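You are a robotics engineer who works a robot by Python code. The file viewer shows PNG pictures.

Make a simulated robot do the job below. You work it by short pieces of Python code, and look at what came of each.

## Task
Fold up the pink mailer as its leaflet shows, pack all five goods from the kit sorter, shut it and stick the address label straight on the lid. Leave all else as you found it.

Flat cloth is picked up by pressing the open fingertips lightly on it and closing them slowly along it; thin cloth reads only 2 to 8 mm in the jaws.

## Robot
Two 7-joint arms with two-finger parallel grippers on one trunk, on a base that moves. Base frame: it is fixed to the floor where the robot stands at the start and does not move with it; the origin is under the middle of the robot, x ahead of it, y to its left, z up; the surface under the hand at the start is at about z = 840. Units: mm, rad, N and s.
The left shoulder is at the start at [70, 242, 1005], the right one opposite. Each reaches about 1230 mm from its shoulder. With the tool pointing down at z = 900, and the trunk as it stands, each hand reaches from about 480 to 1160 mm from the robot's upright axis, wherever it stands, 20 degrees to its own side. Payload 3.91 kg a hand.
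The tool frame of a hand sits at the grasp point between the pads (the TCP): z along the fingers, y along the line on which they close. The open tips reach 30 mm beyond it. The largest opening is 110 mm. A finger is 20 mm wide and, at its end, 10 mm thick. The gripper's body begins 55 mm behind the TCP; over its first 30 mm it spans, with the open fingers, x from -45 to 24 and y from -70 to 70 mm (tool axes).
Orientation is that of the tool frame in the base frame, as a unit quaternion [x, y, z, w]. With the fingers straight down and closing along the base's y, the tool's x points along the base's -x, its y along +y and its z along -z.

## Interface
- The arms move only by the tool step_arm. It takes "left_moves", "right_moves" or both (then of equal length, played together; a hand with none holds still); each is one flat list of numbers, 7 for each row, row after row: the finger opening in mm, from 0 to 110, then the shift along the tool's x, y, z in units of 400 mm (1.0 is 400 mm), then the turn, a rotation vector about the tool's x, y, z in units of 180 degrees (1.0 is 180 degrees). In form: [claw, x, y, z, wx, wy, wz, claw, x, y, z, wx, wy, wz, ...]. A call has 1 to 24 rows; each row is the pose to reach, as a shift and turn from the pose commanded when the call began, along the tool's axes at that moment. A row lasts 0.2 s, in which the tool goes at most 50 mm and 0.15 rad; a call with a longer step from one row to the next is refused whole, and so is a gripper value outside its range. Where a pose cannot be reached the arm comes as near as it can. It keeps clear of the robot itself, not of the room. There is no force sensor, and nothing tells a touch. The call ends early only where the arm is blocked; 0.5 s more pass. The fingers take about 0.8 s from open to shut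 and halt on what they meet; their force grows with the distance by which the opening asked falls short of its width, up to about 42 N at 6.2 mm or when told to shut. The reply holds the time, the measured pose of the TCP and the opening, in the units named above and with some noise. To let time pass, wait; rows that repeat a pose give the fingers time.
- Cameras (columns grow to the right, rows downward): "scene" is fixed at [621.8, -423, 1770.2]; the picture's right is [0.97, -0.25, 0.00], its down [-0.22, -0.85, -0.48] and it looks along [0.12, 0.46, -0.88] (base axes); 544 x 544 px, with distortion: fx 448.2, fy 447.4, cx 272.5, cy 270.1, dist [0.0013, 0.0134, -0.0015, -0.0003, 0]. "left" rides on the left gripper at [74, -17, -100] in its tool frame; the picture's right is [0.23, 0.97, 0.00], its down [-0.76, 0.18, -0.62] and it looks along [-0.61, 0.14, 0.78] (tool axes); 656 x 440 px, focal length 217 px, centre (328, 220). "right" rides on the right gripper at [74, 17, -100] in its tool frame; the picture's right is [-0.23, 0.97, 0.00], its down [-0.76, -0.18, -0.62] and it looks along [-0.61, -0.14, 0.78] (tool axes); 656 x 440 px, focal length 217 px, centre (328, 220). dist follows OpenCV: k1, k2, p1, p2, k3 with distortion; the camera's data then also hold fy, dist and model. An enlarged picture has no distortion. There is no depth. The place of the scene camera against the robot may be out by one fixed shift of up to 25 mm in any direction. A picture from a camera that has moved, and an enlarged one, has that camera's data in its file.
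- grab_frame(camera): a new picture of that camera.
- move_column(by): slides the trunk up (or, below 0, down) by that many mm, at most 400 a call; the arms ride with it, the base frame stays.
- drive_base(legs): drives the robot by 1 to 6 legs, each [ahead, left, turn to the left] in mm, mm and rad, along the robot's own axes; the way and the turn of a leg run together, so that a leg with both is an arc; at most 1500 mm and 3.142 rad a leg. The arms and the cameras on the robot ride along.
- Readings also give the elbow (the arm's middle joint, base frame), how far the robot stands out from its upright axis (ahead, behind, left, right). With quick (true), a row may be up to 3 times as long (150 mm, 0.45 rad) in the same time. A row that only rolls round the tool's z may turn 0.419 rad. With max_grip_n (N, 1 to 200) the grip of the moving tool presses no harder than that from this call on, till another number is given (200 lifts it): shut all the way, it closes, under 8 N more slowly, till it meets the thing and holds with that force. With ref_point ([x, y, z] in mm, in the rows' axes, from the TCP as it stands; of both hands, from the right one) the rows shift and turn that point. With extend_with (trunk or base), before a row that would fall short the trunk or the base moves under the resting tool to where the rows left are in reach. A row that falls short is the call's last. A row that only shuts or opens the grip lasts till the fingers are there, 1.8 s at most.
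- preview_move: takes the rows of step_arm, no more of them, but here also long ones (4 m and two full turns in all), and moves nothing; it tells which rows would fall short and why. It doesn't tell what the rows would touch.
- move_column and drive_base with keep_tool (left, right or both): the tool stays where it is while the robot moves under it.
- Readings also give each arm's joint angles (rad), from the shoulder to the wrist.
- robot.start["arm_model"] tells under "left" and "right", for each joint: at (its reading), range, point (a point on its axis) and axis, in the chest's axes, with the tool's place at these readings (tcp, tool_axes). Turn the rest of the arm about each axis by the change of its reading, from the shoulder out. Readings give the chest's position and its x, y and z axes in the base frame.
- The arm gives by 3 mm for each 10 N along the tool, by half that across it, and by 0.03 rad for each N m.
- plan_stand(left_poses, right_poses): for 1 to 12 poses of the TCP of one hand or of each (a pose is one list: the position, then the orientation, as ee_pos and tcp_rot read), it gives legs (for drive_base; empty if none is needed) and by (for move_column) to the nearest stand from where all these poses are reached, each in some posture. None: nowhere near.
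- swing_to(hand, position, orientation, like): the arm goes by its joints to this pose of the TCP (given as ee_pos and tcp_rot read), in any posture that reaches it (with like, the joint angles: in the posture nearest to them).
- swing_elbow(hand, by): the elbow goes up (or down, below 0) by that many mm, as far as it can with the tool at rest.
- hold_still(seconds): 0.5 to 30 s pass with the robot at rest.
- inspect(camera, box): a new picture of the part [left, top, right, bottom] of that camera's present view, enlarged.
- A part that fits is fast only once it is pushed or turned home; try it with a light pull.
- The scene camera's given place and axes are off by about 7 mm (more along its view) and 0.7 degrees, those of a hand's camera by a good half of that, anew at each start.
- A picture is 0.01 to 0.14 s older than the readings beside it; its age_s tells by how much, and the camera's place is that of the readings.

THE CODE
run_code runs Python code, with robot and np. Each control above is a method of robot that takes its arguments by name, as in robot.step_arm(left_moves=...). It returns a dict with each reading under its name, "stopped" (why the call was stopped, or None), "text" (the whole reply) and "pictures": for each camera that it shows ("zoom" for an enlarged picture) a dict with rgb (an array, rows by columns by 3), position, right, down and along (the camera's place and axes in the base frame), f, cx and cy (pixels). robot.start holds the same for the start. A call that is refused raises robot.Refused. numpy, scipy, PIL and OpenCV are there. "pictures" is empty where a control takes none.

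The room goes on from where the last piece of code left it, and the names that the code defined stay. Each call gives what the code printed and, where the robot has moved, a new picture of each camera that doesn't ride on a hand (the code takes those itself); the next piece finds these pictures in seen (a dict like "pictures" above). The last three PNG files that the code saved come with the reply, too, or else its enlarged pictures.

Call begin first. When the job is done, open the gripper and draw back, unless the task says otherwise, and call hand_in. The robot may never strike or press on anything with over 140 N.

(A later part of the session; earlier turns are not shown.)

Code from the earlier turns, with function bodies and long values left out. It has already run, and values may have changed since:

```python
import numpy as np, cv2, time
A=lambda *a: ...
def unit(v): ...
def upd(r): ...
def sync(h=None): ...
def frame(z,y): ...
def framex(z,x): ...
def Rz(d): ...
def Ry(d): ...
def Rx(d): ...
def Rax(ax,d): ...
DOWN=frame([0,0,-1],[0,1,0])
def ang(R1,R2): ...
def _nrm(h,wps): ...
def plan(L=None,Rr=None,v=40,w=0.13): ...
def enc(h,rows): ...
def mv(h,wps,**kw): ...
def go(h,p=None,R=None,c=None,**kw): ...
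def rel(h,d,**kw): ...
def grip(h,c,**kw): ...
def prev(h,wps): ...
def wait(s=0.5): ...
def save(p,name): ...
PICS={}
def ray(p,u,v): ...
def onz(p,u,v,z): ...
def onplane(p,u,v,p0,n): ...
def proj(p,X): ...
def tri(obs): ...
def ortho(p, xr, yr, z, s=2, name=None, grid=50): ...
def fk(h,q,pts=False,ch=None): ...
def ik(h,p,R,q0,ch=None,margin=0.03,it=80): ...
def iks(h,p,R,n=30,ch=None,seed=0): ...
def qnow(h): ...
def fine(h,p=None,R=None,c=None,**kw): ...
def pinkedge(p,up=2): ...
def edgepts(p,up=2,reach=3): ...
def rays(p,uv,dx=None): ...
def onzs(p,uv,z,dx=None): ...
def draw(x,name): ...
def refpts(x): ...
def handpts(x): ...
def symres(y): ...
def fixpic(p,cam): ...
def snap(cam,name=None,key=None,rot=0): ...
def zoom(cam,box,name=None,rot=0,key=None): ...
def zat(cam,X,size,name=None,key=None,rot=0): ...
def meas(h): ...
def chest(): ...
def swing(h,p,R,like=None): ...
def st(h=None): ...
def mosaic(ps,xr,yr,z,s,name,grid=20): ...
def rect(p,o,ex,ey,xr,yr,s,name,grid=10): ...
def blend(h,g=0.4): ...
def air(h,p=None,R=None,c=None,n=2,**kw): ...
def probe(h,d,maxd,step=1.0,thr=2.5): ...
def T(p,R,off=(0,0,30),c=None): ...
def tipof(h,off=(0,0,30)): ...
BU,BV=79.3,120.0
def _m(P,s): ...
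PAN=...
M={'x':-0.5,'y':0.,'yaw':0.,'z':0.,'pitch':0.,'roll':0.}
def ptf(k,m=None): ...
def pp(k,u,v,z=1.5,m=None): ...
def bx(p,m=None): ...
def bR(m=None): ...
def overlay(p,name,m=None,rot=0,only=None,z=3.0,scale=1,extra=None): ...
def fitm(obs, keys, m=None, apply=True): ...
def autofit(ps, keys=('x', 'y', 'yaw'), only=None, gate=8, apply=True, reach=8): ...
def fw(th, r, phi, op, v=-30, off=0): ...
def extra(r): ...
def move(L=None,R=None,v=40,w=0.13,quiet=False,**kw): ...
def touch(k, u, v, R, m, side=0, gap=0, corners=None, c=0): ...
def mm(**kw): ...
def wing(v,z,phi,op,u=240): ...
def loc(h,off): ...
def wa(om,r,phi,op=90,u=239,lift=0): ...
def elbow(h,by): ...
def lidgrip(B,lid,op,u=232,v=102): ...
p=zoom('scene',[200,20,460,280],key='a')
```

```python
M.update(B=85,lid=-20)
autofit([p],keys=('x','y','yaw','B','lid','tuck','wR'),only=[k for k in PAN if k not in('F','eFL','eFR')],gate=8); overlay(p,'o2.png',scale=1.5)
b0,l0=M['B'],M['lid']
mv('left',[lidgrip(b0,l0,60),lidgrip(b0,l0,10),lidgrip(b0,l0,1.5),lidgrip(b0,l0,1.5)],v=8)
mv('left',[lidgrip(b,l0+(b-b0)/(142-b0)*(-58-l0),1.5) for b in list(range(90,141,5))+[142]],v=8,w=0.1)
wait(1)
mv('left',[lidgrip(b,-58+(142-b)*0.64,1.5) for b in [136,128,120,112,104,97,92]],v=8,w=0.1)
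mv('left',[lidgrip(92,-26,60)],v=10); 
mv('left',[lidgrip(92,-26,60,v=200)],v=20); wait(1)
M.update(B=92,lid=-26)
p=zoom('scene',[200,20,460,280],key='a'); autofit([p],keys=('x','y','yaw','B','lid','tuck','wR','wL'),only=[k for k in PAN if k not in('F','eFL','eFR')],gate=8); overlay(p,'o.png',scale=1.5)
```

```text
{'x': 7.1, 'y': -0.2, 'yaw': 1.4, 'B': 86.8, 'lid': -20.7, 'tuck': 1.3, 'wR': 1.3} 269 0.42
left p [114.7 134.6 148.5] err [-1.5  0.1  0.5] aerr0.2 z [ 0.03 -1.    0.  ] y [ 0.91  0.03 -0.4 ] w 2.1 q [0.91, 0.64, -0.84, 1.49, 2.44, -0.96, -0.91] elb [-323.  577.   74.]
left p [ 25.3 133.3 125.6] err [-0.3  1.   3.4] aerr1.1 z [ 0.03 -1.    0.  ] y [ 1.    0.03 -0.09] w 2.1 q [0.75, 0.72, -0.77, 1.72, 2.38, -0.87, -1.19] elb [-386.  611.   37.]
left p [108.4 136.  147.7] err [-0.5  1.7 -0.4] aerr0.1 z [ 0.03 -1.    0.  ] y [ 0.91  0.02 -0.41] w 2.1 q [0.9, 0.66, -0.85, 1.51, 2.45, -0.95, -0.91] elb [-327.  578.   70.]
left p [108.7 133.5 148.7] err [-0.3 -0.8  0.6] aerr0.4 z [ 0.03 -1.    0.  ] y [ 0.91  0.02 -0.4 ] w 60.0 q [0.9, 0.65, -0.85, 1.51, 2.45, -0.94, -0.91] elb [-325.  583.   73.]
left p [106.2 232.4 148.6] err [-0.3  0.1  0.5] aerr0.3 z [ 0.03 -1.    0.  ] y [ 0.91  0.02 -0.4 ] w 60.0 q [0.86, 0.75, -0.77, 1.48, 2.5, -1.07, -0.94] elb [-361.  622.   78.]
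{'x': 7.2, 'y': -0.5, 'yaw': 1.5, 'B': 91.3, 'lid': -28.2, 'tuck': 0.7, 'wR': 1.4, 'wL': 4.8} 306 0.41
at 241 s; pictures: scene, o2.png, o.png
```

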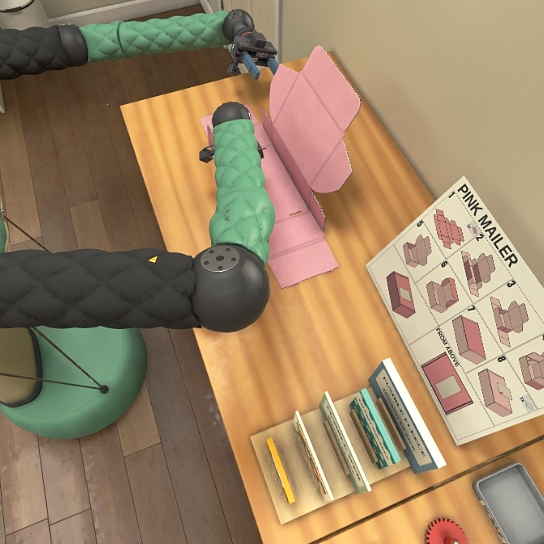

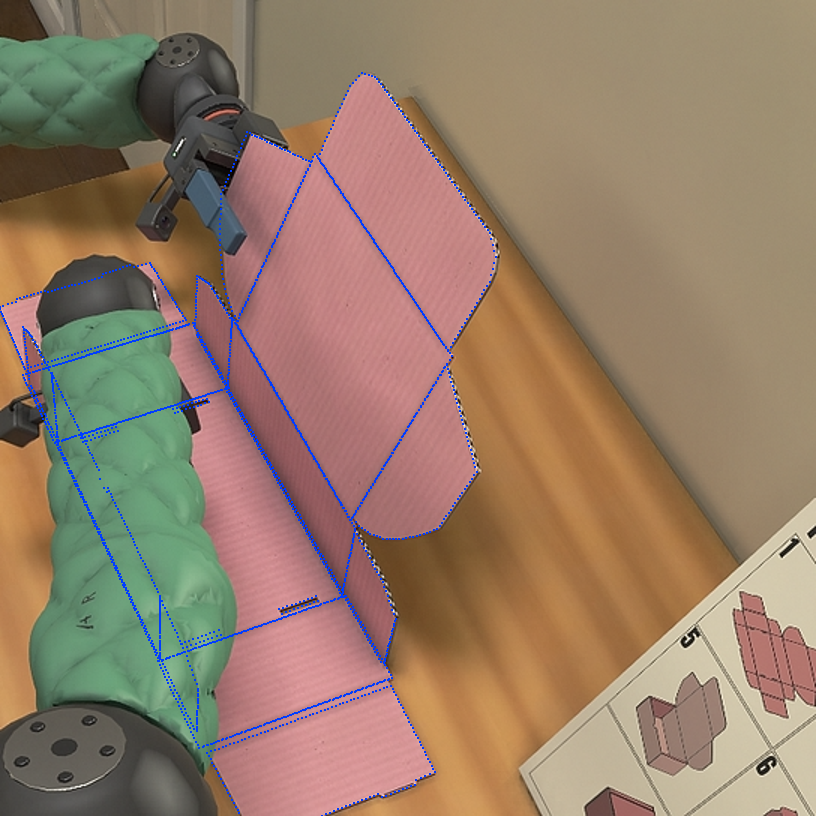

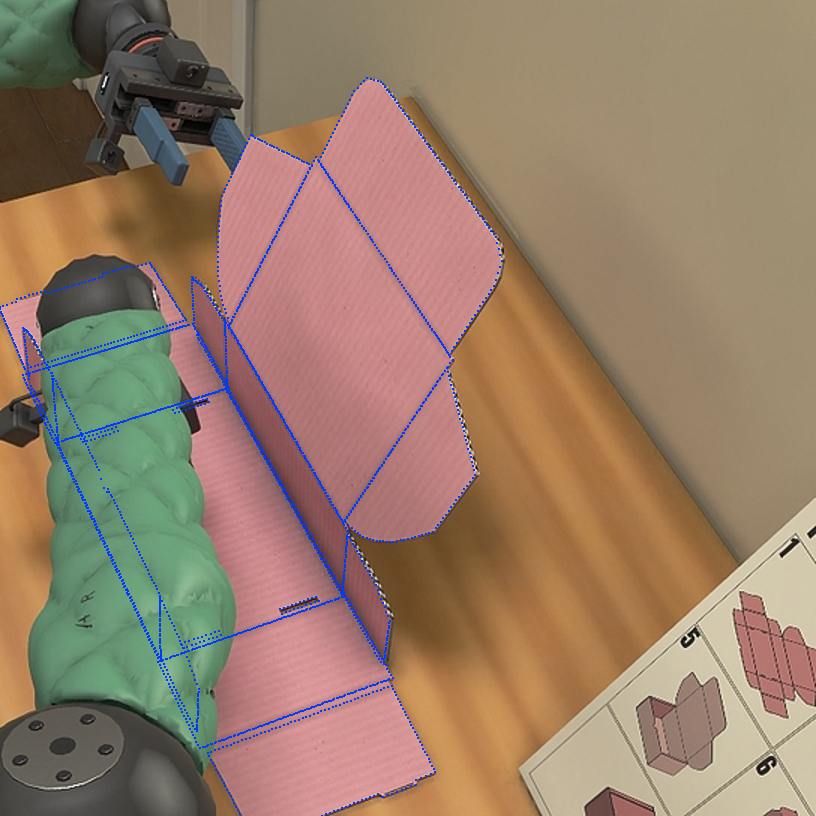

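```python
Rh=bR()@Ry(-10)@DOWN
mv('right',[T(bx([-22,15,15]),Rh),T(bx([-15,-35,15]),Rh)],v=15)
mv('right',[T(bx([-15,-35,-2]),Rh)],v=5)
def Rside(s,lean,yaw=0,camout=True):
    # tool points inward and down from side s (+1 left, -1 right); y along u
    R=Rz(-90*s if camout else 90*s)@DOWN
    return bR()@Rz(yaw)@Rx(-lean*s)@R
RL=Rside(1,50,-15); print(RL.round(2))
mv('left',[T(bx([110,270,130]),RL,c=0),T(bx([115,230,60]),RL,c=0),touch('eBL',112,175,RL,mm(eBL=0),gap=10)],v=25)
def earpath(k,s,angs,y0):
    u=112 if k[1]=='B' else -112
    return [touch(k,u,173*s,Rside(s,50,y0*max(0,1-a/60),CO[s]),mm(**{k:a})) for a in angs]
CO={1:True,-1:False}
mv('left',earpath('eBL',1,range(0,91,10),-15),v=10)
M['eBL']=90
p=snap('left'); overlay(p,'z1.png',rot=180)
p=zoom('scene',[180,70,340,230],key='a'); overlay(p,'o.png',scale=1.3)
```

```text
right p [-12.1 -35.9  42.9] err [ 0.   0.1 -1.6] aerr0.4 z [ 0.17  0.01 -0.99] y [-0.03  1.    0.  ] w 110.1 q [1.73, 0.58, -1.94, 1.88, -1.71, 1.2, -1.85] elb [-237. -479.  390.]
right p [-12.3 -33.8  33.2] err [-0.2  2.1  5.7] aerr0.4 z [ 0.17  0.01 -0.98] y [-0.03  1.    0.  ] w 110.1 q [1.73, 0.57, -1.96, 1.87, -1.72, 1.18, -1.85] elb [-235. -476.  387.]
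[[ 0.15  0.97 -0.18]
 [ 0.62 -0.23 -0.74]
 [-0.77 -0.   -0.64]]
left p [109.1 201.6  45.7] err [-0.2 -0.4 -0.8] aerr0.2 z [-0.18 -0.74 -0.64] y [ 0.97 -0.24  0.  ] w 0.3 q [1.06, 0.68, -1.02, 1.4, 1.96, -1.38, -1.25] elb [-300.  592.  131.]
left p [ 26.9 148.3  46.7] err [-0.  -0.3  2.5] aerr0.4 z [ 0.02 -0.77 -0.64] y [1.   0.03 0.01] w 0.3 q [0.98, 0.8, -1.05, 1.74, 1.79, -1.06, -0.84] elb [-345.  635.  124.]
at 252 s; pictures: scene, z1.png, o.png
```

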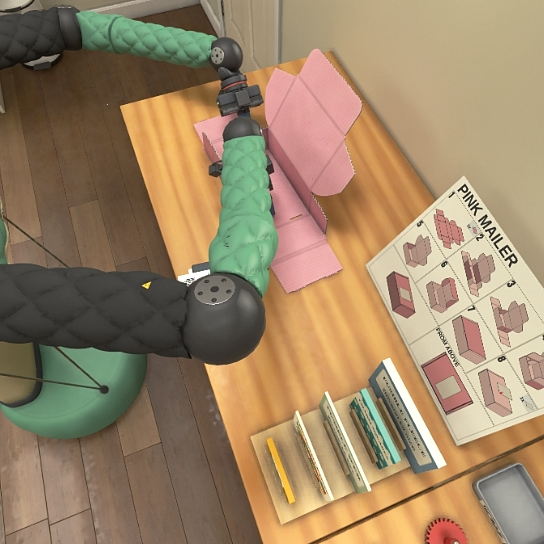

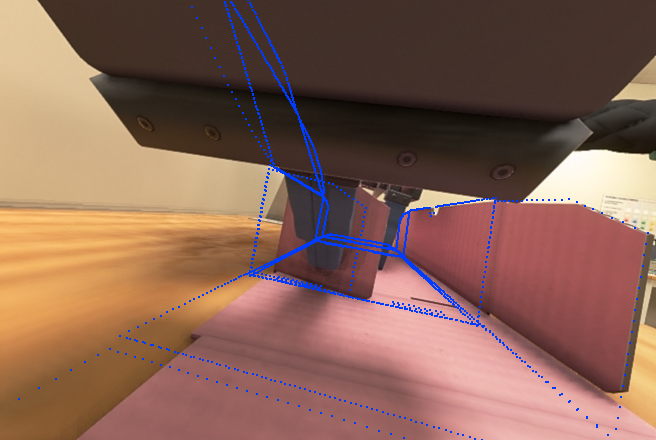

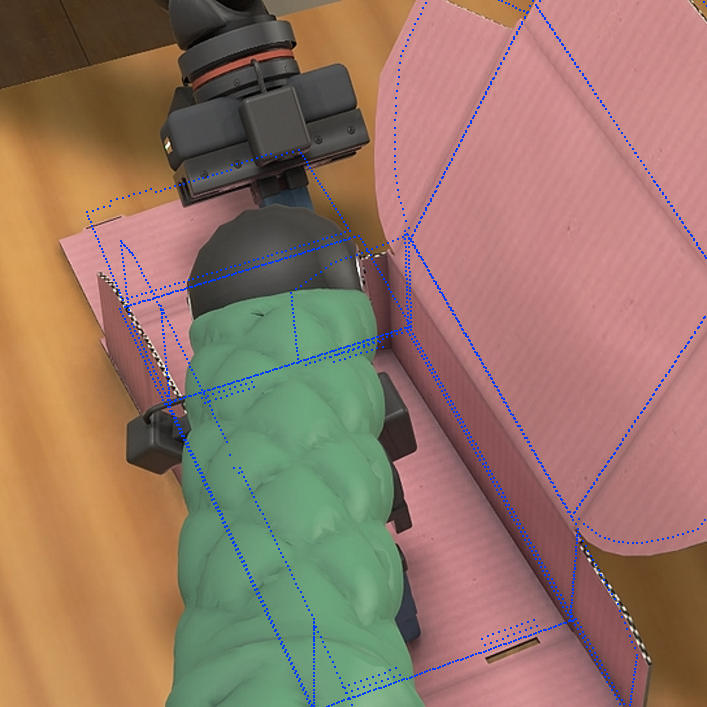

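```python
st()
p=zat('left',bx([30,118,20]),160,'z1.png',rot=180)
rel('left',[-10,50,25],v=10); st('right')
p=zoom('scene',[180,40,440,300],key='a'); 
M.update(x=5,y=-13,yaw=4,eBL=60)
autofit([p],keys=('x','y','yaw','B','lid'),only=['SR','IR','IL','lid','wR','wL','tuck','eBR'],gate=10); overlay(p,'o.png',scale=1.5)
p=snap('left'); overlay(p,'z2.png',rot=180,scale=1.3)
```

```text
left p [ 26.9 148.3  46.7] err [-0.  -0.3  2.5] aerr0.4 z [ 0.02 -0.77 -0.64] y [1.   0.03 0.01] w 0.3 q [0.98, 0.8, -1.05, 1.74, 1.79, -1.06, -0.84] elb [-345.  635.  124.]
right p [-13.3 -35.7  33.9] err [-1.2  0.2  6.4] aerr0.8 z [ 0.17  0.01 -0.99] y [-0.04  1.   -0.  ] w 110.0 q [1.72, 0.57, -1.96, 1.87, -1.71, 1.18, -1.86] elb [-237. -475.  387.]
left p [ 16.2 200.1  69.6] err [-0.8  1.5  0.4] aerr0.4 z [ 0.02 -0.76 -0.64] y [1.   0.02 0.01] w 0.3 q [0.97, 0.87, -1.0, 1.78, 1.85, -1.1, -0.88] elb [-371.  668.  137.]
right p [-12.9 -35.3  33.9] err [-0.8  0.7  6.4] aerr0.6 z [ 0.17  0.   -0.99] y [-0.03  1.   -0.  ] w 110.1 q [1.72, 0.57, -1.96, 1.87, -1.72, 1.18, -1.85] elb [-236. -477.  388.]
{'x': -0.6, 'y': -13.2, 'yaw': 4.4, 'B': 91.9, 'lid': -30.9} 320 0.43
at 254 s; pictures: scene, z1.png, o.png, z2.png
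```

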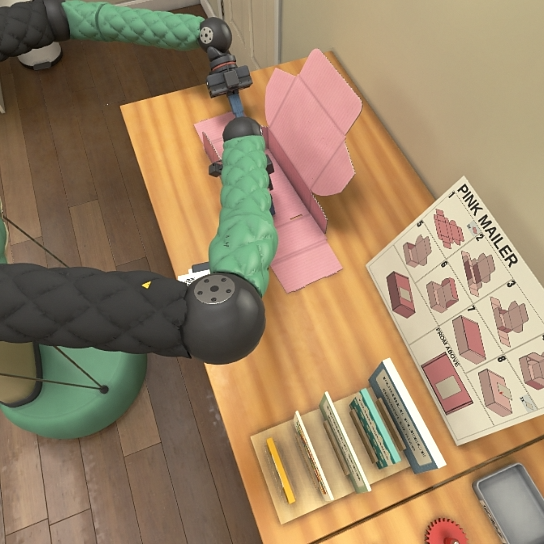

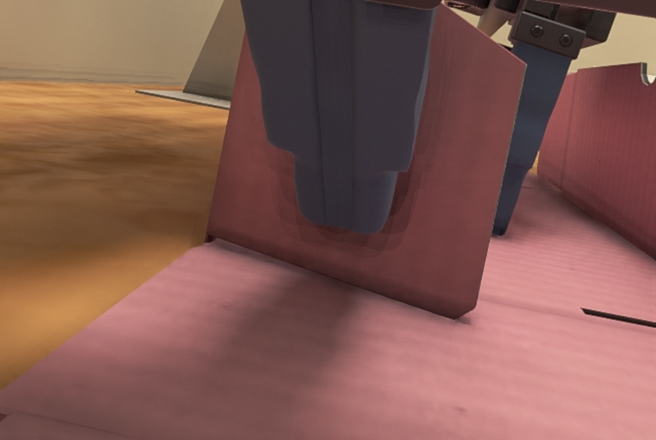

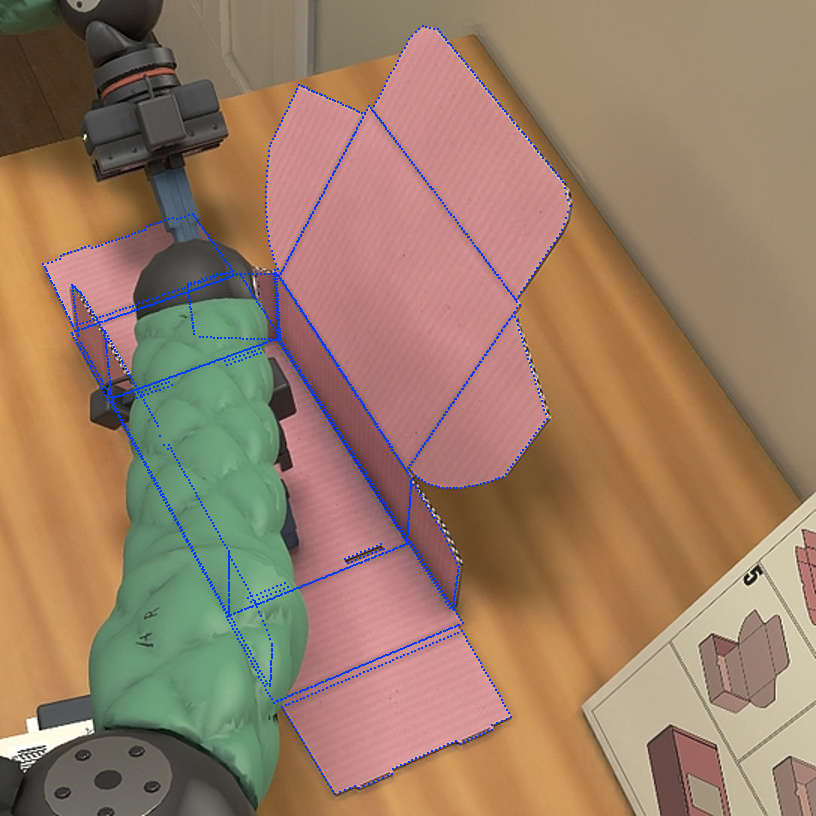

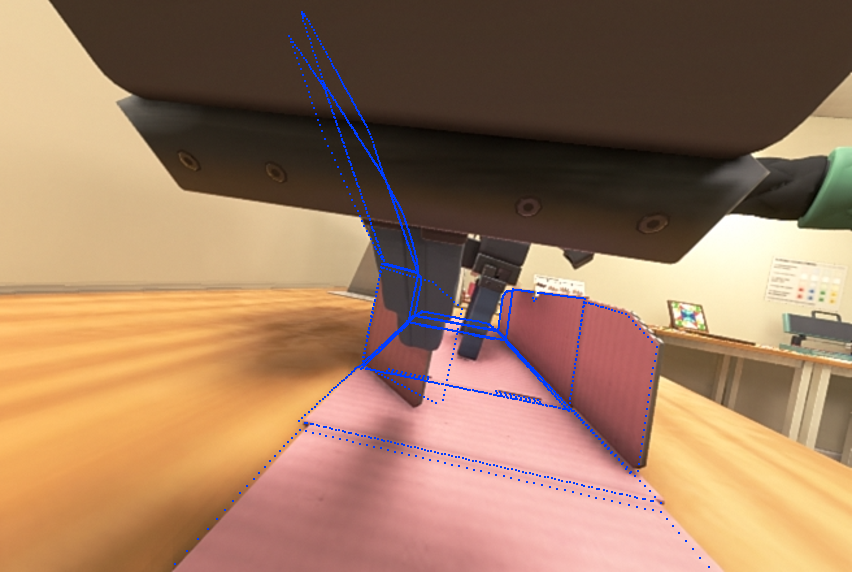

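```python
def earpath(k,s,angs,z0,z1,y0=0,r=55):
    sg=1 if k[1]=='B' else -1; angs=list(angs); out=[]
    for i,a in enumerate(angs):
        z=z0+(z1-z0)*i/max(1,len(angs)-1)
        out.append(touch(k,sg*(BU+z),(118+r)*s,Rside(s,50,y0*max(0,1-a/60),CO[s]),mm(**{k:a,k[1]:90})))
    return out
def boxfit(keys=('x','y','yaw','B','lid'),only=['SR','IR','IL','lid','wR','wL','tuck'],name='o.png',box=[180,40,440,300],gate=8):
    p=zoom('scene',box,key='a'); autofit([p],keys=keys,only=only,gate=gate)
    if name: overlay(p,name,scale=1.5)
    return p
mv('left',earpath('eBL',1,[35],25,25),v=15)
mv('left',earpath('eBL',1,list(range(40,131,10))+[132],25,55),v=8)
wait(1)
M['eBL']=132
p=snap('left'); overlay(p,'z1.png',rot=180,scale=1.3)
mv('left',earpath('eBL',1,[120,105,90,70],55,55),v=10)
rel('left',[-10,50,20],v=15); M['eBL']=92
boxfit()
p=zat('left',bx([30,118,30]),200); overlay(p,'z2.png',rot=180,scale=1.3)
```

```text
left p [ 43.6 184.7  37.4] err [ 0.1  1.1 -0.4] aerr0.1 z [ 0.06 -0.76 -0.64] y [1.   0.08 0.  ] w 0.3 q [0.97, 0.82, -1.03, 1.71, 1.8, -1.05, -0.87] elb [-357.  647.  122.]
left p [17.3 99.8 68.8] err [-1.  -0.1  1. ] aerr0.2 z [ 0.06 -0.76 -0.64] y [1.   0.08 0.  ] w 0.3 q [1.01, 0.75, -1.07, 1.8, 1.69, -1.02, -0.67] elb [-326.  619.  126.]
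left p [ 24.3 156.5  68.9] err [-0.3  0.   1.1] aerr0.1 z [ 0.06 -0.76 -0.64] y [1.   0.08 0.  ] w 0.3 q [1.0, 0.82, -1.04, 1.78, 1.77, -1.04, -0.77] elb [-352.  644.  131.]
left p [ 12.3 205.9  87.4] err [-2.3 -0.6 -0.4] aerr0.4 z [ 0.06 -0.76 -0.65] y [1.   0.08 0.  ] w 0.3 q [0.99, 0.9, -1.0, 1.81, 1.83, -1.08, -0.81] elb [-379.  677.  148.]
{'x': -0.7, 'y': -13.0, 'yaw': 4.4, 'B': 85.7, 'lid': -31.0} 302 0.38
at 264 s; pictures: scene, z1.png, o.png, z2.png
```

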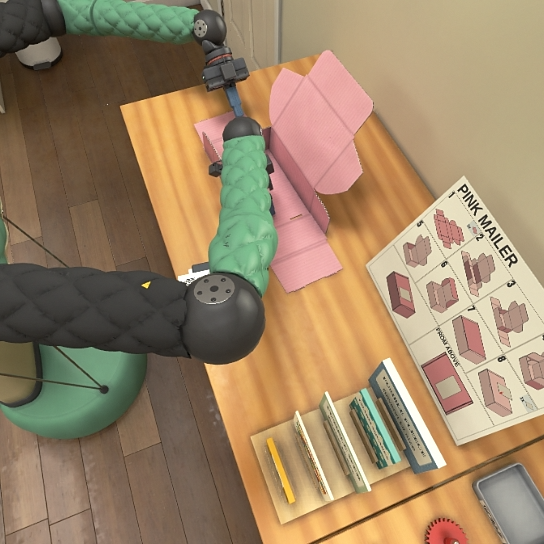

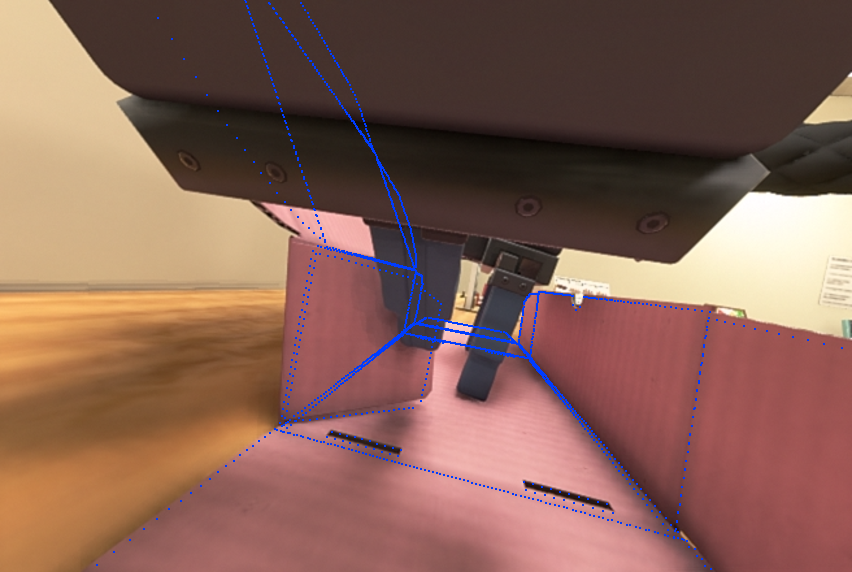

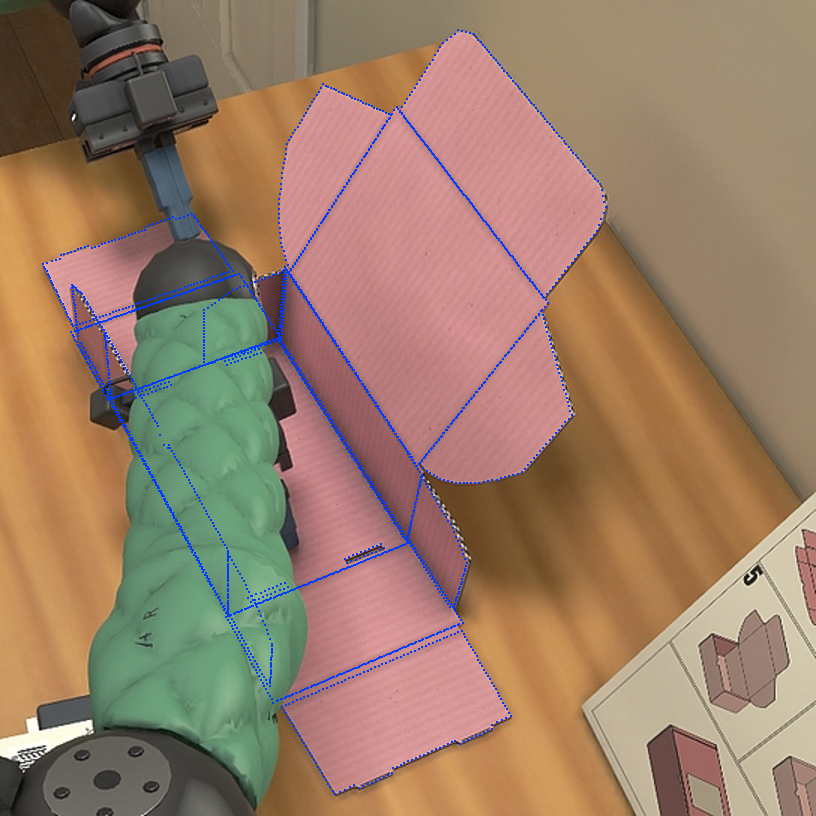

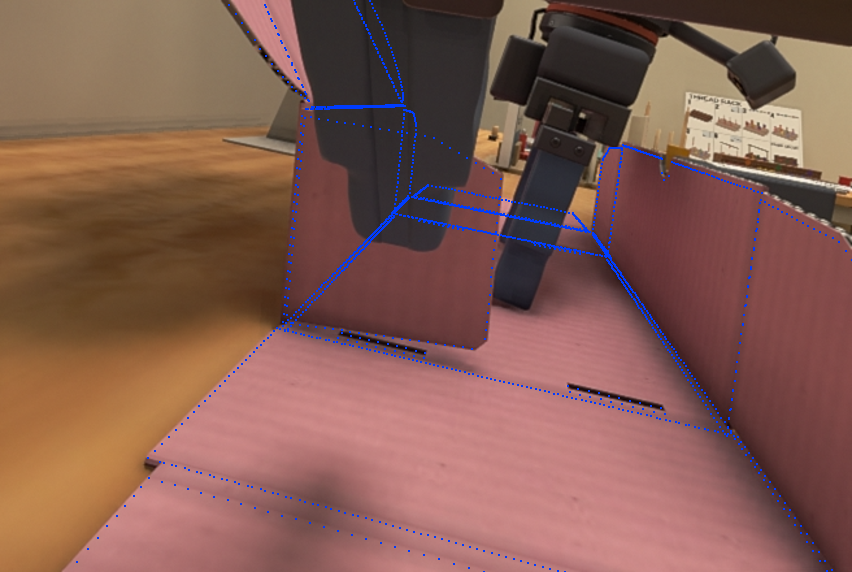

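```python
RL=Rside(1,50,15)
mv('left',[T(bx([0,240,60]),Rside(1,50,0)),T(bx([-110,240,50]),RL),touch('eFL',-BU-22,173,RL,mm(eFL=0,F=90),gap=12)],v=25)
mv('left',earpath('eFL',1,list(range(0,131,10)),22,55,15),v=8)
wait(1)
M['eFL']=130
p=snap('left'); overlay(p,'z1.png',rot=180,scale=1.3)
mv('left',earpath('eFL',1,[120,105,90,70],55,55),v=10)
rel('left',[10,50,20],v=15); M['eFL']=90; M['F']=90
boxfit()
p=zat('left',bx([-20,118,30]),220); overlay(p,'z2.png',rot=180,scale=1.3)
```

```text
left p [-125.1  176.1   34.8] err [ 0.4  0.1 -0.5] aerr0.2 z [ 0.26 -0.72 -0.64] y [0.94 0.33 0.  ] w 0.3 q [0.83, 1.05, -1.08, 2.19, 1.38, -0.77, -0.26] elb [-459.  730.  140.]
left p [-35.8  98.3  67.2] err [-0.4  0.9 -0.6] aerr0.4 z [ 0.06 -0.76 -0.64] y [1.   0.08 0.  ] w 0.3 q [1.0, 0.81, -1.1, 1.93, 1.66, -0.96, -0.59] elb [-351.  642.  128.]
left p [-50.3 152.1  68. ] err [1.2 1.2 0.2] aerr0.3 z [ 0.06 -0.77 -0.64] y [1.   0.08 0.  ] w 0.3 q [0.95, 0.9, -1.05, 1.97, 1.72, -0.97, -0.66] elb [-383.  678.  136.]
left p [-42.4 200.7  88.4] err [-0.9 -0.2  0.6] aerr0.3 z [ 0.06 -0.77 -0.64] y [1.   0.08 0.  ] w 0.3 q [0.96, 0.97, -1.02, 1.95, 1.81, -1.01, -0.74] elb [-407.  703.  158.]
{'x': -0.2, 'y': -12.9, 'yaw': 4.2, 'B': 85.7, 'lid': -31.0} 314 0.41
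at 277 s; pictures: scene, z1.png, o.png, z2.png
```

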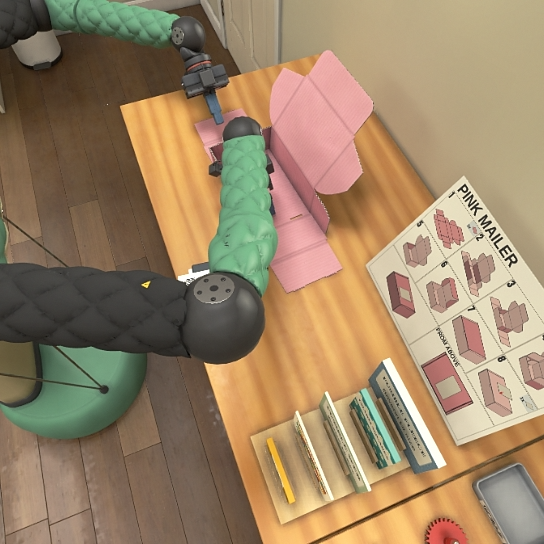

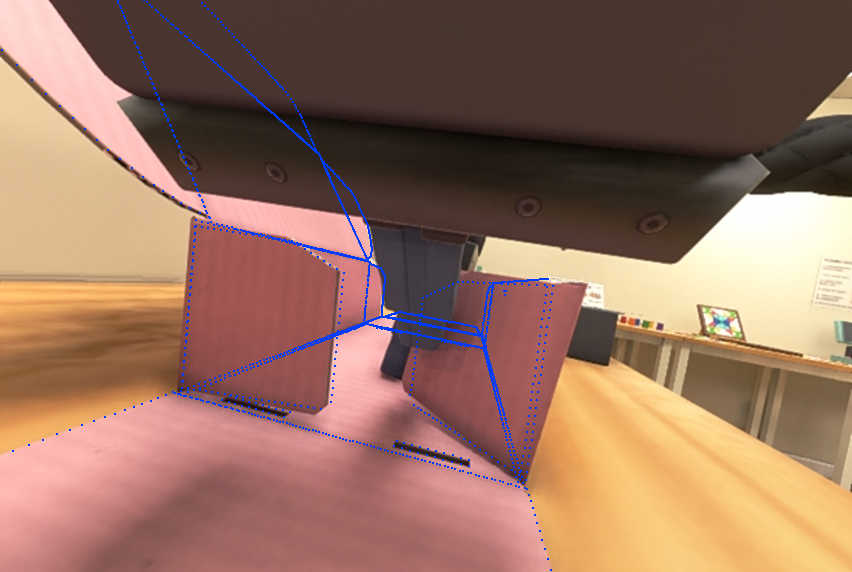

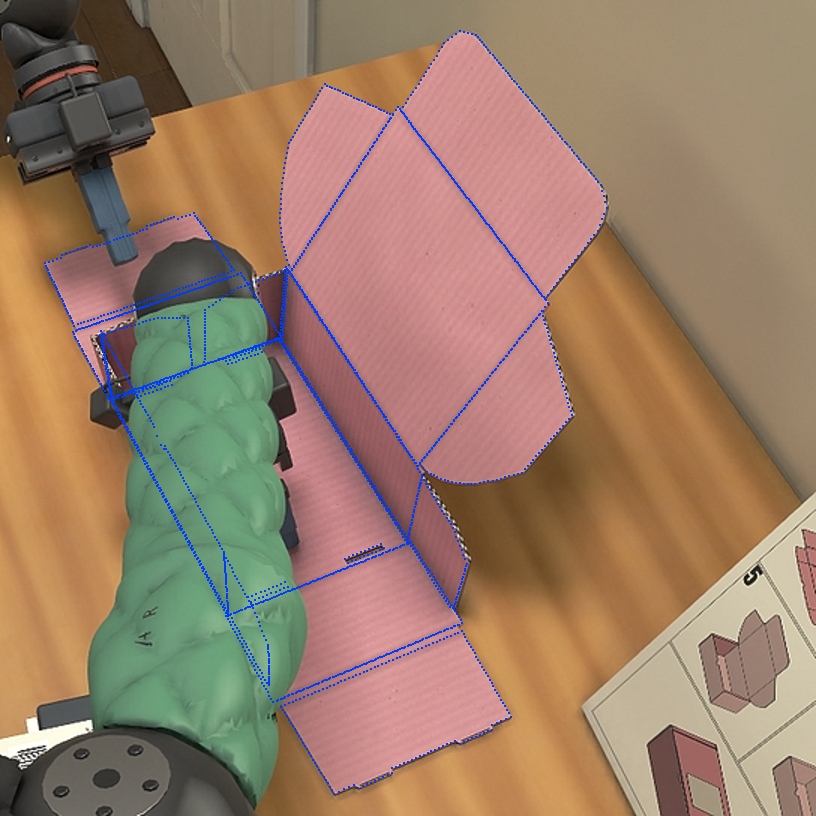

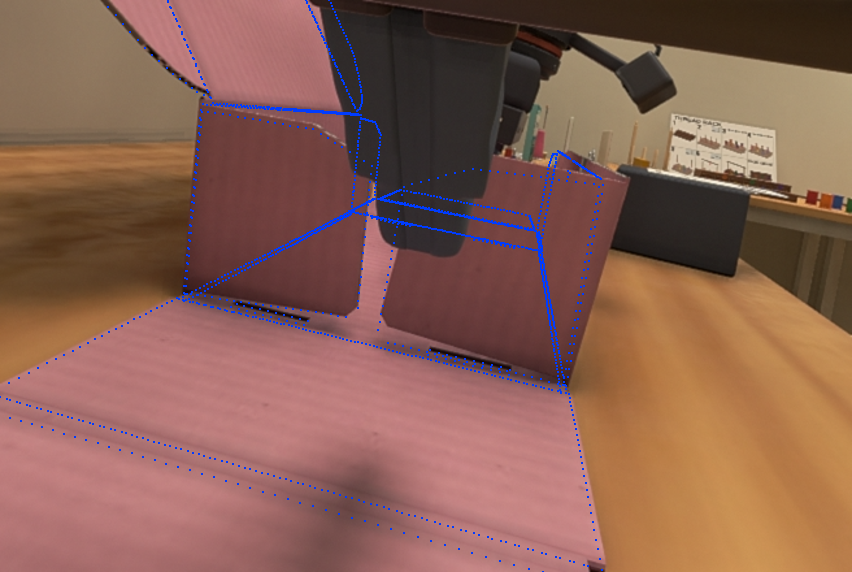

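```python
M.update(F=85,eFL=93,eBL=91)
Rh=bR()@Ry(-8)@DOWN
mv('right',[T(bx([-15,-35,30]),Rh),T(bx([-25,-35,130]),Rh),([-150,-200,250],DOWN),([-220,-380,330],DOWN)],v=25)
sync('right'); q=qnow('right'); like=q.copy(); like[4]+=np.pi; like[5]*=-1; like[6]+=np.pi; print(like)
swing('right',[-220,-380,330],DOWN,like)
mv('left',[T(bx([-30,230,150]),Rside(1,30,0)),T(bx([-20,150,150]),Rh,c=100),T(bx([-12,25,130]),Rh,c=110)],v=30,w=0.15)
air('left',*T(bx([-12,25,20]),Rh)[:2])
mv('left',[T(bx([-12,25,-2]),Rh)],v=5)
boxfit(only=['SR','IR','lid','wR','tuck','eBR'])
```

```text
right p [-218.3 -380.4  329.4] err [ 1.7 -0.4 -0.6] aerr0.6 z [ 0.  0. -1.] y [-0.01  1.    0.  ] w 110.1 q [2.17, 1.34, -1.81, 2.2, -1.26, 1.77, -2.29] elb [-570. -729.  411.]
[ 2.173       1.34       -1.806       2.201       1.88359265 -1.766       0.85559265]
right p [-220.9 -379.9  330.2] err [-0.9  0.1  0.2] aerr0.3 z [ 0. -0. -1.] y [-0.  1. -0.] w 110.1 q [2.09, 1.34, -1.72, 2.2, 1.87, -1.79, 0.87] elb [-570. -727.  404.]
left p [-18.3  10.7 160.6] err [-0.2 -0.2  0.9] aerr0.2 z [ 0.14  0.01 -0.99] y [-0.07  1.    0.  ] w 108.2 q [1.38, 0.46, -1.29, 1.83, 1.31, -1.78, 1.39] elb [-200.  478.  243.]
left p [-18.5   9.9  49.7] err [-0.4 -1.  -0. ] aerr0.6 z [ 0.15  0.01 -0.99] y [-0.07  1.    0.  ] w 108.2 q [1.27, 0.47, -1.37, 1.82, 1.17, -1.66, 1.37] elb [-213.  481.  190.]
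left p [-18.8   9.3  32.4] err [-0.7 -1.6  4.7] aerr0.6 z [ 0.15  0.01 -0.99] y [-0.07  1.    0.  ] w 108.1 q [1.26, 0.47, -1.39, 1.81, 1.16, -1.64, 1.37] elb [-216.  482.  185.]
{'x': -1.2, 'y': -13.1, 'yaw': 4.4, 'B': 85.6, 'lid': -30.6} 238 0.32
at 298 s; pictures: scene, o.png
```

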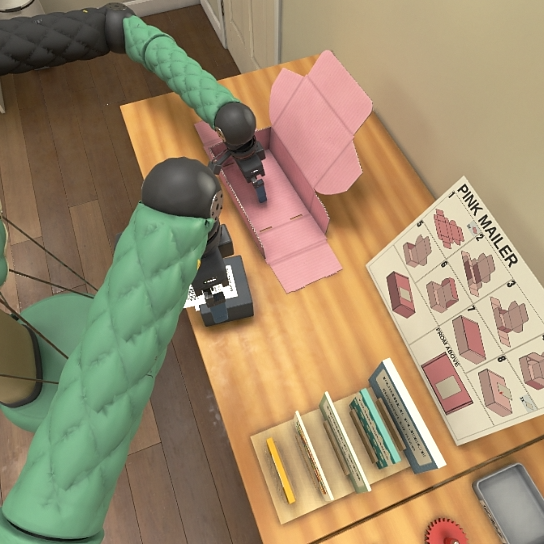

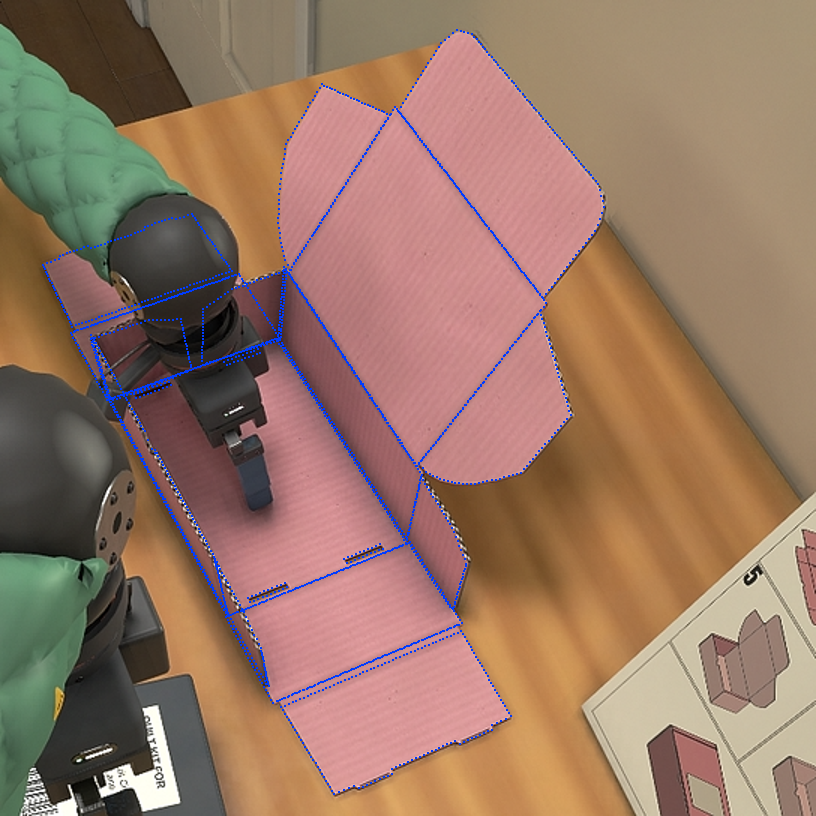

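```python
mv('left',[T(bx([-12,25,30]),Rh)],v=10)
r=upd(robot.move_column(by=140,keep_tool='both')); print(extra(r)); sync(); st()
sl=fixpic(PICS['s_lab'],'scene')
for uv in [(192,470),(455,413)]: print('disp base',onz(sl,*uv,0).round())
b=onz(sl,455,413,0)
for z in range(50,110,5): print(z,(onz(sl,449,335,z)-b).round(),end=' ')
print()
air('right',[-120,-420,330],DOWN)
p=snap('right','r.png',key='rs',rot=180)
s0=fixpic(PICS['s0'],'scene')
print(onz(s0,366,264,0).round(),onz(s0,457,445,0).round())
ss=fixpic(PICS['s_sort'],'scene')
for uv in [(25,277),(103,493),(423,350)]: print('sorter',onz(ss,*uv,8).round())
```

```text
left p [-19.2  10.8  58.5] err [ 0.1  0.2 -1.2] aerr0.6 z [ 0.15  0.01 -0.99] y [-0.07  1.    0.  ] w 108.2 q [1.28, 0.47, -1.36, 1.82, 1.19, -1.67, 1.37] elb [-212.  485.  195.]
[]
left p [-19.3   9.   58.6] err [0. 0. 0.] aerr0.0 z [ 0.15  0.01 -0.99] y [-0.07  1.    0.  ] w 108.2 q [1.16, 0.46, -1.46, 1.75, 1.05, -1.52, 1.35] elb [-232.  482.  274.]
right p [-220.  -380.7  330.6] err [0. 0. 0.] aerr0.0 z [-0. -0. -1.] y [ 0.  1. -0.] w 110.1 q [1.94, 1.39, -1.84, 2.28, 1.68, -1.6, 0.87] elb [-583. -734.  510.]
disp base [-246. -317.    0.]
disp base [-139. -333.    0.]
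50 [ 4. 12. 50.] 55 [ 3.  9. 55.] 60 [ 3.  7. 60.] 65 [ 2.  5. 65.] 70 [ 1.  3. 70.] 75 [ 1.  1. 75.] 80 [ 0. -2. 80.] 85 [-0. -4. 85.] 90 [-1. -6. 90.] 95 [-2. -8. 95.] 100 [ -2. -10. 100.] 105 [ -3. -13. 105.] 
right p [-120.6 -419.9  330.8] err [-0.6  0.1  0.8] aerr0.6 z [ 0.    0.01 -1.  ] y [-0.01  1.    0.01] w 110.1 q [1.9, 1.29, -1.83, 2.04, 1.67, -1.57, 0.72] elb [-534. -719.  518.]
[ 151. -306.    0.] [ 132. -726.    0.]
sorter [-233. -568.    8.]
sorter [-231. -725.    8.]
sorter [  28. -726.    8.]
at 305 s; pictures: scene, r.png
```

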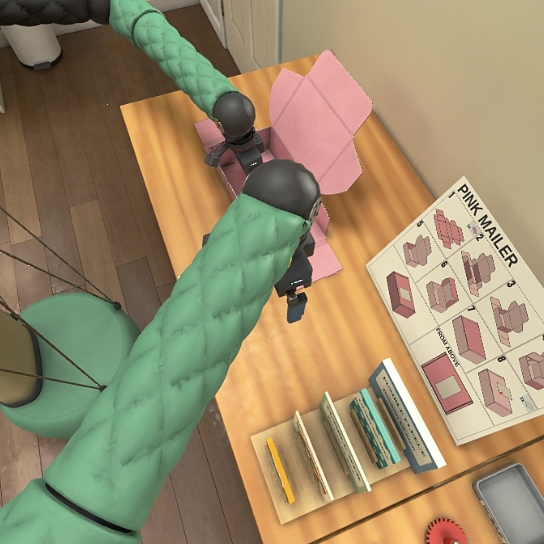

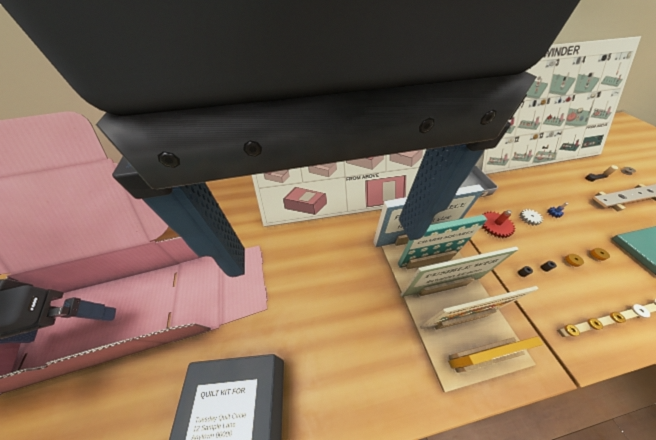

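```python
def boxpts(lo,hi,st=12):
    g=[np.linspace(a,b,max(2,int(np.ceil((b-a)/st))+1)) for a,b in zip(lo,hi)]
    P=np.stack(np.meshgrid(*g,indexing='ij'),-1).reshape(-1,3)
    return P[((P==A(lo))|(P==A(hi))).any(1)]
_s=np.random.default_rng(0).normal(size=(150,3)); _s/=np.linalg.norm(_s,axis=1)[:,None]
def handparts(h,c):
    cy=-17 if h=='left' else 17; o=c/2
    return {'fing':np.concatenate([boxpts([-10,s*o if s>0 else -o-10,0],[10,o+10 if s>0 else -o,30],7) for s in (1,-1)]+[boxpts([-10,o if s>0 else -o-15,-55],[10,o+15 if s>0 else -o,0],7) for s in (1,-1)]),
     'body':np.concatenate([boxpts([-24,-max(58,o+15),-77],[24,max(58,o+15),-55]),boxpts([-26,-58,-105],[26,58,-77]),boxpts([-48,-22,-120],[-24,22,-75]),boxpts([-36,-36,-150],[36,36,-105],18)]),
     'cam':np.concatenate([_s[:60]*24+A(84,cy*1.15,-112),np.linspace([36,0,-140],[80,cy,-125],6)]),
     'wrist':_s*58+A(0,0,-190)}
OBS={'disp':(A(-185.5,-269,38.5),Rz(-8),A(56,59,38.5)),'label':(A(-215,-265,77),Rz(-8),A(60,40,2)),
 'sorter':(A(-86,-647,75),np.eye(3),A(150,105,75)),'leaf':(A(142+86,-516,123),Rz(-2.6)@Ry(35),A(4,212,150)),
 'wall':(A(510,0,500),np.eye(3),A(100,2000,1000)),'table':(A(63,-800,-50),np.eye(3),A(337,1225,50))}
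def sdbox(P,b):
    q=np.abs((P-b[0])@b[1])-b[2]; return np.linalg.norm(np.maximum(q,0),axis=1)+np.minimum(q.max(1),0)
def clear(h,wps,show=25,skip=(('fing','table'),),start=True,v=15):
    if start: rows=plan(wps if h=='left' else None,wps if h=='right' else None,v,0.1)[h]
    else: rows=_nrm(h,wps)
    best={}
    for i,(p,R,c) in enumerate(rows):
        for nm,P in handparts(h,c).items():
            Q=P@R.T+p
            for on,b in OBS.items():
                if (nm,on) in skip: continue
                d=sdbox(Q,b).min()
                if d<best.get((nm,on),(1e9,))[0]: best[(nm,on)]=(round(float(d)),i)
    print('clear',{k:x for k,x in best.items() if x[0]<show},'of',len(rows))
    return min(x[0] for x in best.values())
CO={1:True,-1:True}
def earB(s,angs,zs,y0):
    return [touch('eB'+'RL'[s>0],BU+z,173*s,Rside(s,45,y0*max(0,1-a/60)),mm(**{'eB'+'RL'[s>0]:a,'B':88})) for a,z in zip(angs,zs)]
angs=list(range(0,131,10)); zs=np.interp(angs,[0,60,130],[20,30,36])
PB=earB(-1,angs,zs,10)
R0=Rside(-1,45,10)
app=[T(bx([20,-240,150]),Rside(-1,20,0),c=0),T(bx([110,-240,90]),R0),touch('eBR',BU+20,-173,R0,mm(eBR=0,B=86),gap=12)]
clear('right',app+PB)
def earF(s,angs,zs):
    out=[]; k='eF'+'RL'[s>0]
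    for a,z in zip(angs,zs):
        m=mm(**{k:a,'F':88}); n=-ptf(k,m)[0][:,2]; n[2]=0; n=unit(n)
        R=Rax(np.cross([0,0,1],n),17)@bR()@Rz(-90*s)@DOWN
        out.append(touch(k,-BU-z,173*s,R,m))
    return out
PF=earF(-1,angs,zs); print(PF[0][1][:,2]); clear('right',PF,start=False)
```

```text
clear {('body', 'leaf'): (19, 31), ('cam', 'leaf'): (14, 33)} of 48
[ 0.29150501  0.02249539 -0.95630476]
clear {('fing', 'disp'): (17, 0), ('body', 'disp'): (5, 0), ('body', 'label'): (6, 1)} of 14
at 305 s; pictures: none, as the robot has not moved
```

```python
air('left',*T(bx([-12,25,20]),Rh)[:2])
mv('left',[T(bx([-12,25,-2]),Rh)],v=5)
mv('right',[([-60,-330,280],Rz(45)@DOWN,0)]+app[:1],v=30,w=0.15); blend('right',0.7)
mv('right',app[1:],v=20)
boxfit(only=['IL','lid','wR','wL','tuck'],name='o2.png')
mv('right',PB,v=8); wait(1)
M['eBR']=130
p=snap('right'); overlay(p,'z1.png',rot=180,scale=1.3)
mv('right',earB(-1,[120,105,90,70],[36]*4,0),v=10)
rel('right',[-10,-50,25],v=15); M['eBR']=90
boxfit(only=['IL','lid','wR','wL','tuck'],name=None)
p=zat('right',bx([20,-118,30]),220); overlay(p,'z2.png',rot=180,scale=1.3)
```

```text
left p [-18.4  10.5  49.6] err [ 0.9 -0.1 -0.1] aerr0.2 z [ 0.14  0.01 -0.99] y [-0.07  1.    0.  ] w 108.2 q [1.15, 0.46, -1.46, 1.74, 1.04, -1.52, 1.36] elb [-235.  478.  270.]
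left p [-20.1  10.5  32.7] err [-0.8 -0.1  5. ] aerr0.1 z [ 0.14  0.01 -0.99] y [-0.07  1.    0.  ] w 108.2 q [1.13, 0.45, -1.47, 1.72, 1.02, -1.5, 1.35] elb [-236.  478.  258.]
right p [  37.5 -259.9  180.1] err [-0.5  1.2  1.9] aerr0.2 z [-0.03  0.34 -0.94] y [-1.   -0.08  0.  ] w 0.0 q [1.56, 0.94, -1.74, 1.68, 1.83, -1.18, -1.0] elb [-355. -627.  460.]
right p [ 121.6 -201.9   34.6] err [-1.1  0.6 -0.1] aerr0.3 z [-0.18  0.69 -0.7 ] y [-0.97 -0.25  0.  ] w 0.0 q [1.26, 0.7, -1.59, 1.19, 2.26, -1.18, -1.61] elb [-288. -529.  328.]
{'x': -0.1, 'y': -13.6, 'yaw': 4.2, 'B': 85.9, 'lid': -30.3} 199 0.38
right p [  32.8 -121.2   52.7] err [-2.   1.2 -0.1] aerr0.6 z [-0.06  0.71 -0.7 ] y [-1.   -0.08 -0.  ] w 0.0 q [1.28, 0.8, -1.66, 1.58, 2.13, -0.85, -1.25] elb [-319. -572.  345.]
right p [  50.3 -175.1   54. ] err [-1.1  1.3  0.9] aerr0.4 z [-0.05  0.71 -0.7 ] y [-1.   -0.07 -0.  ] w 0.0 q [1.28, 0.84, -1.66, 1.52, 2.19, -0.9, -1.34] elb [-333. -589.  352.]
right p [  40.  -224.4   77.6] err [-1.4  2.1 -0.5] aerr0.5 z [-0.05  0.71 -0.7 ] y [-1.   -0.07 -0.  ] w 0.0 q [1.28, 0.92, -1.62, 1.55, 2.2, -0.96, -1.36] elb [-364. -618.  363.]
{'x': 0.5, 'y': -13.6, 'yaw': 4.2, 'B': 89.2, 'lid': -30.7} 204 0.35
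at 325 s; pictures: scene, o2.png, z1.png, z2.png
```

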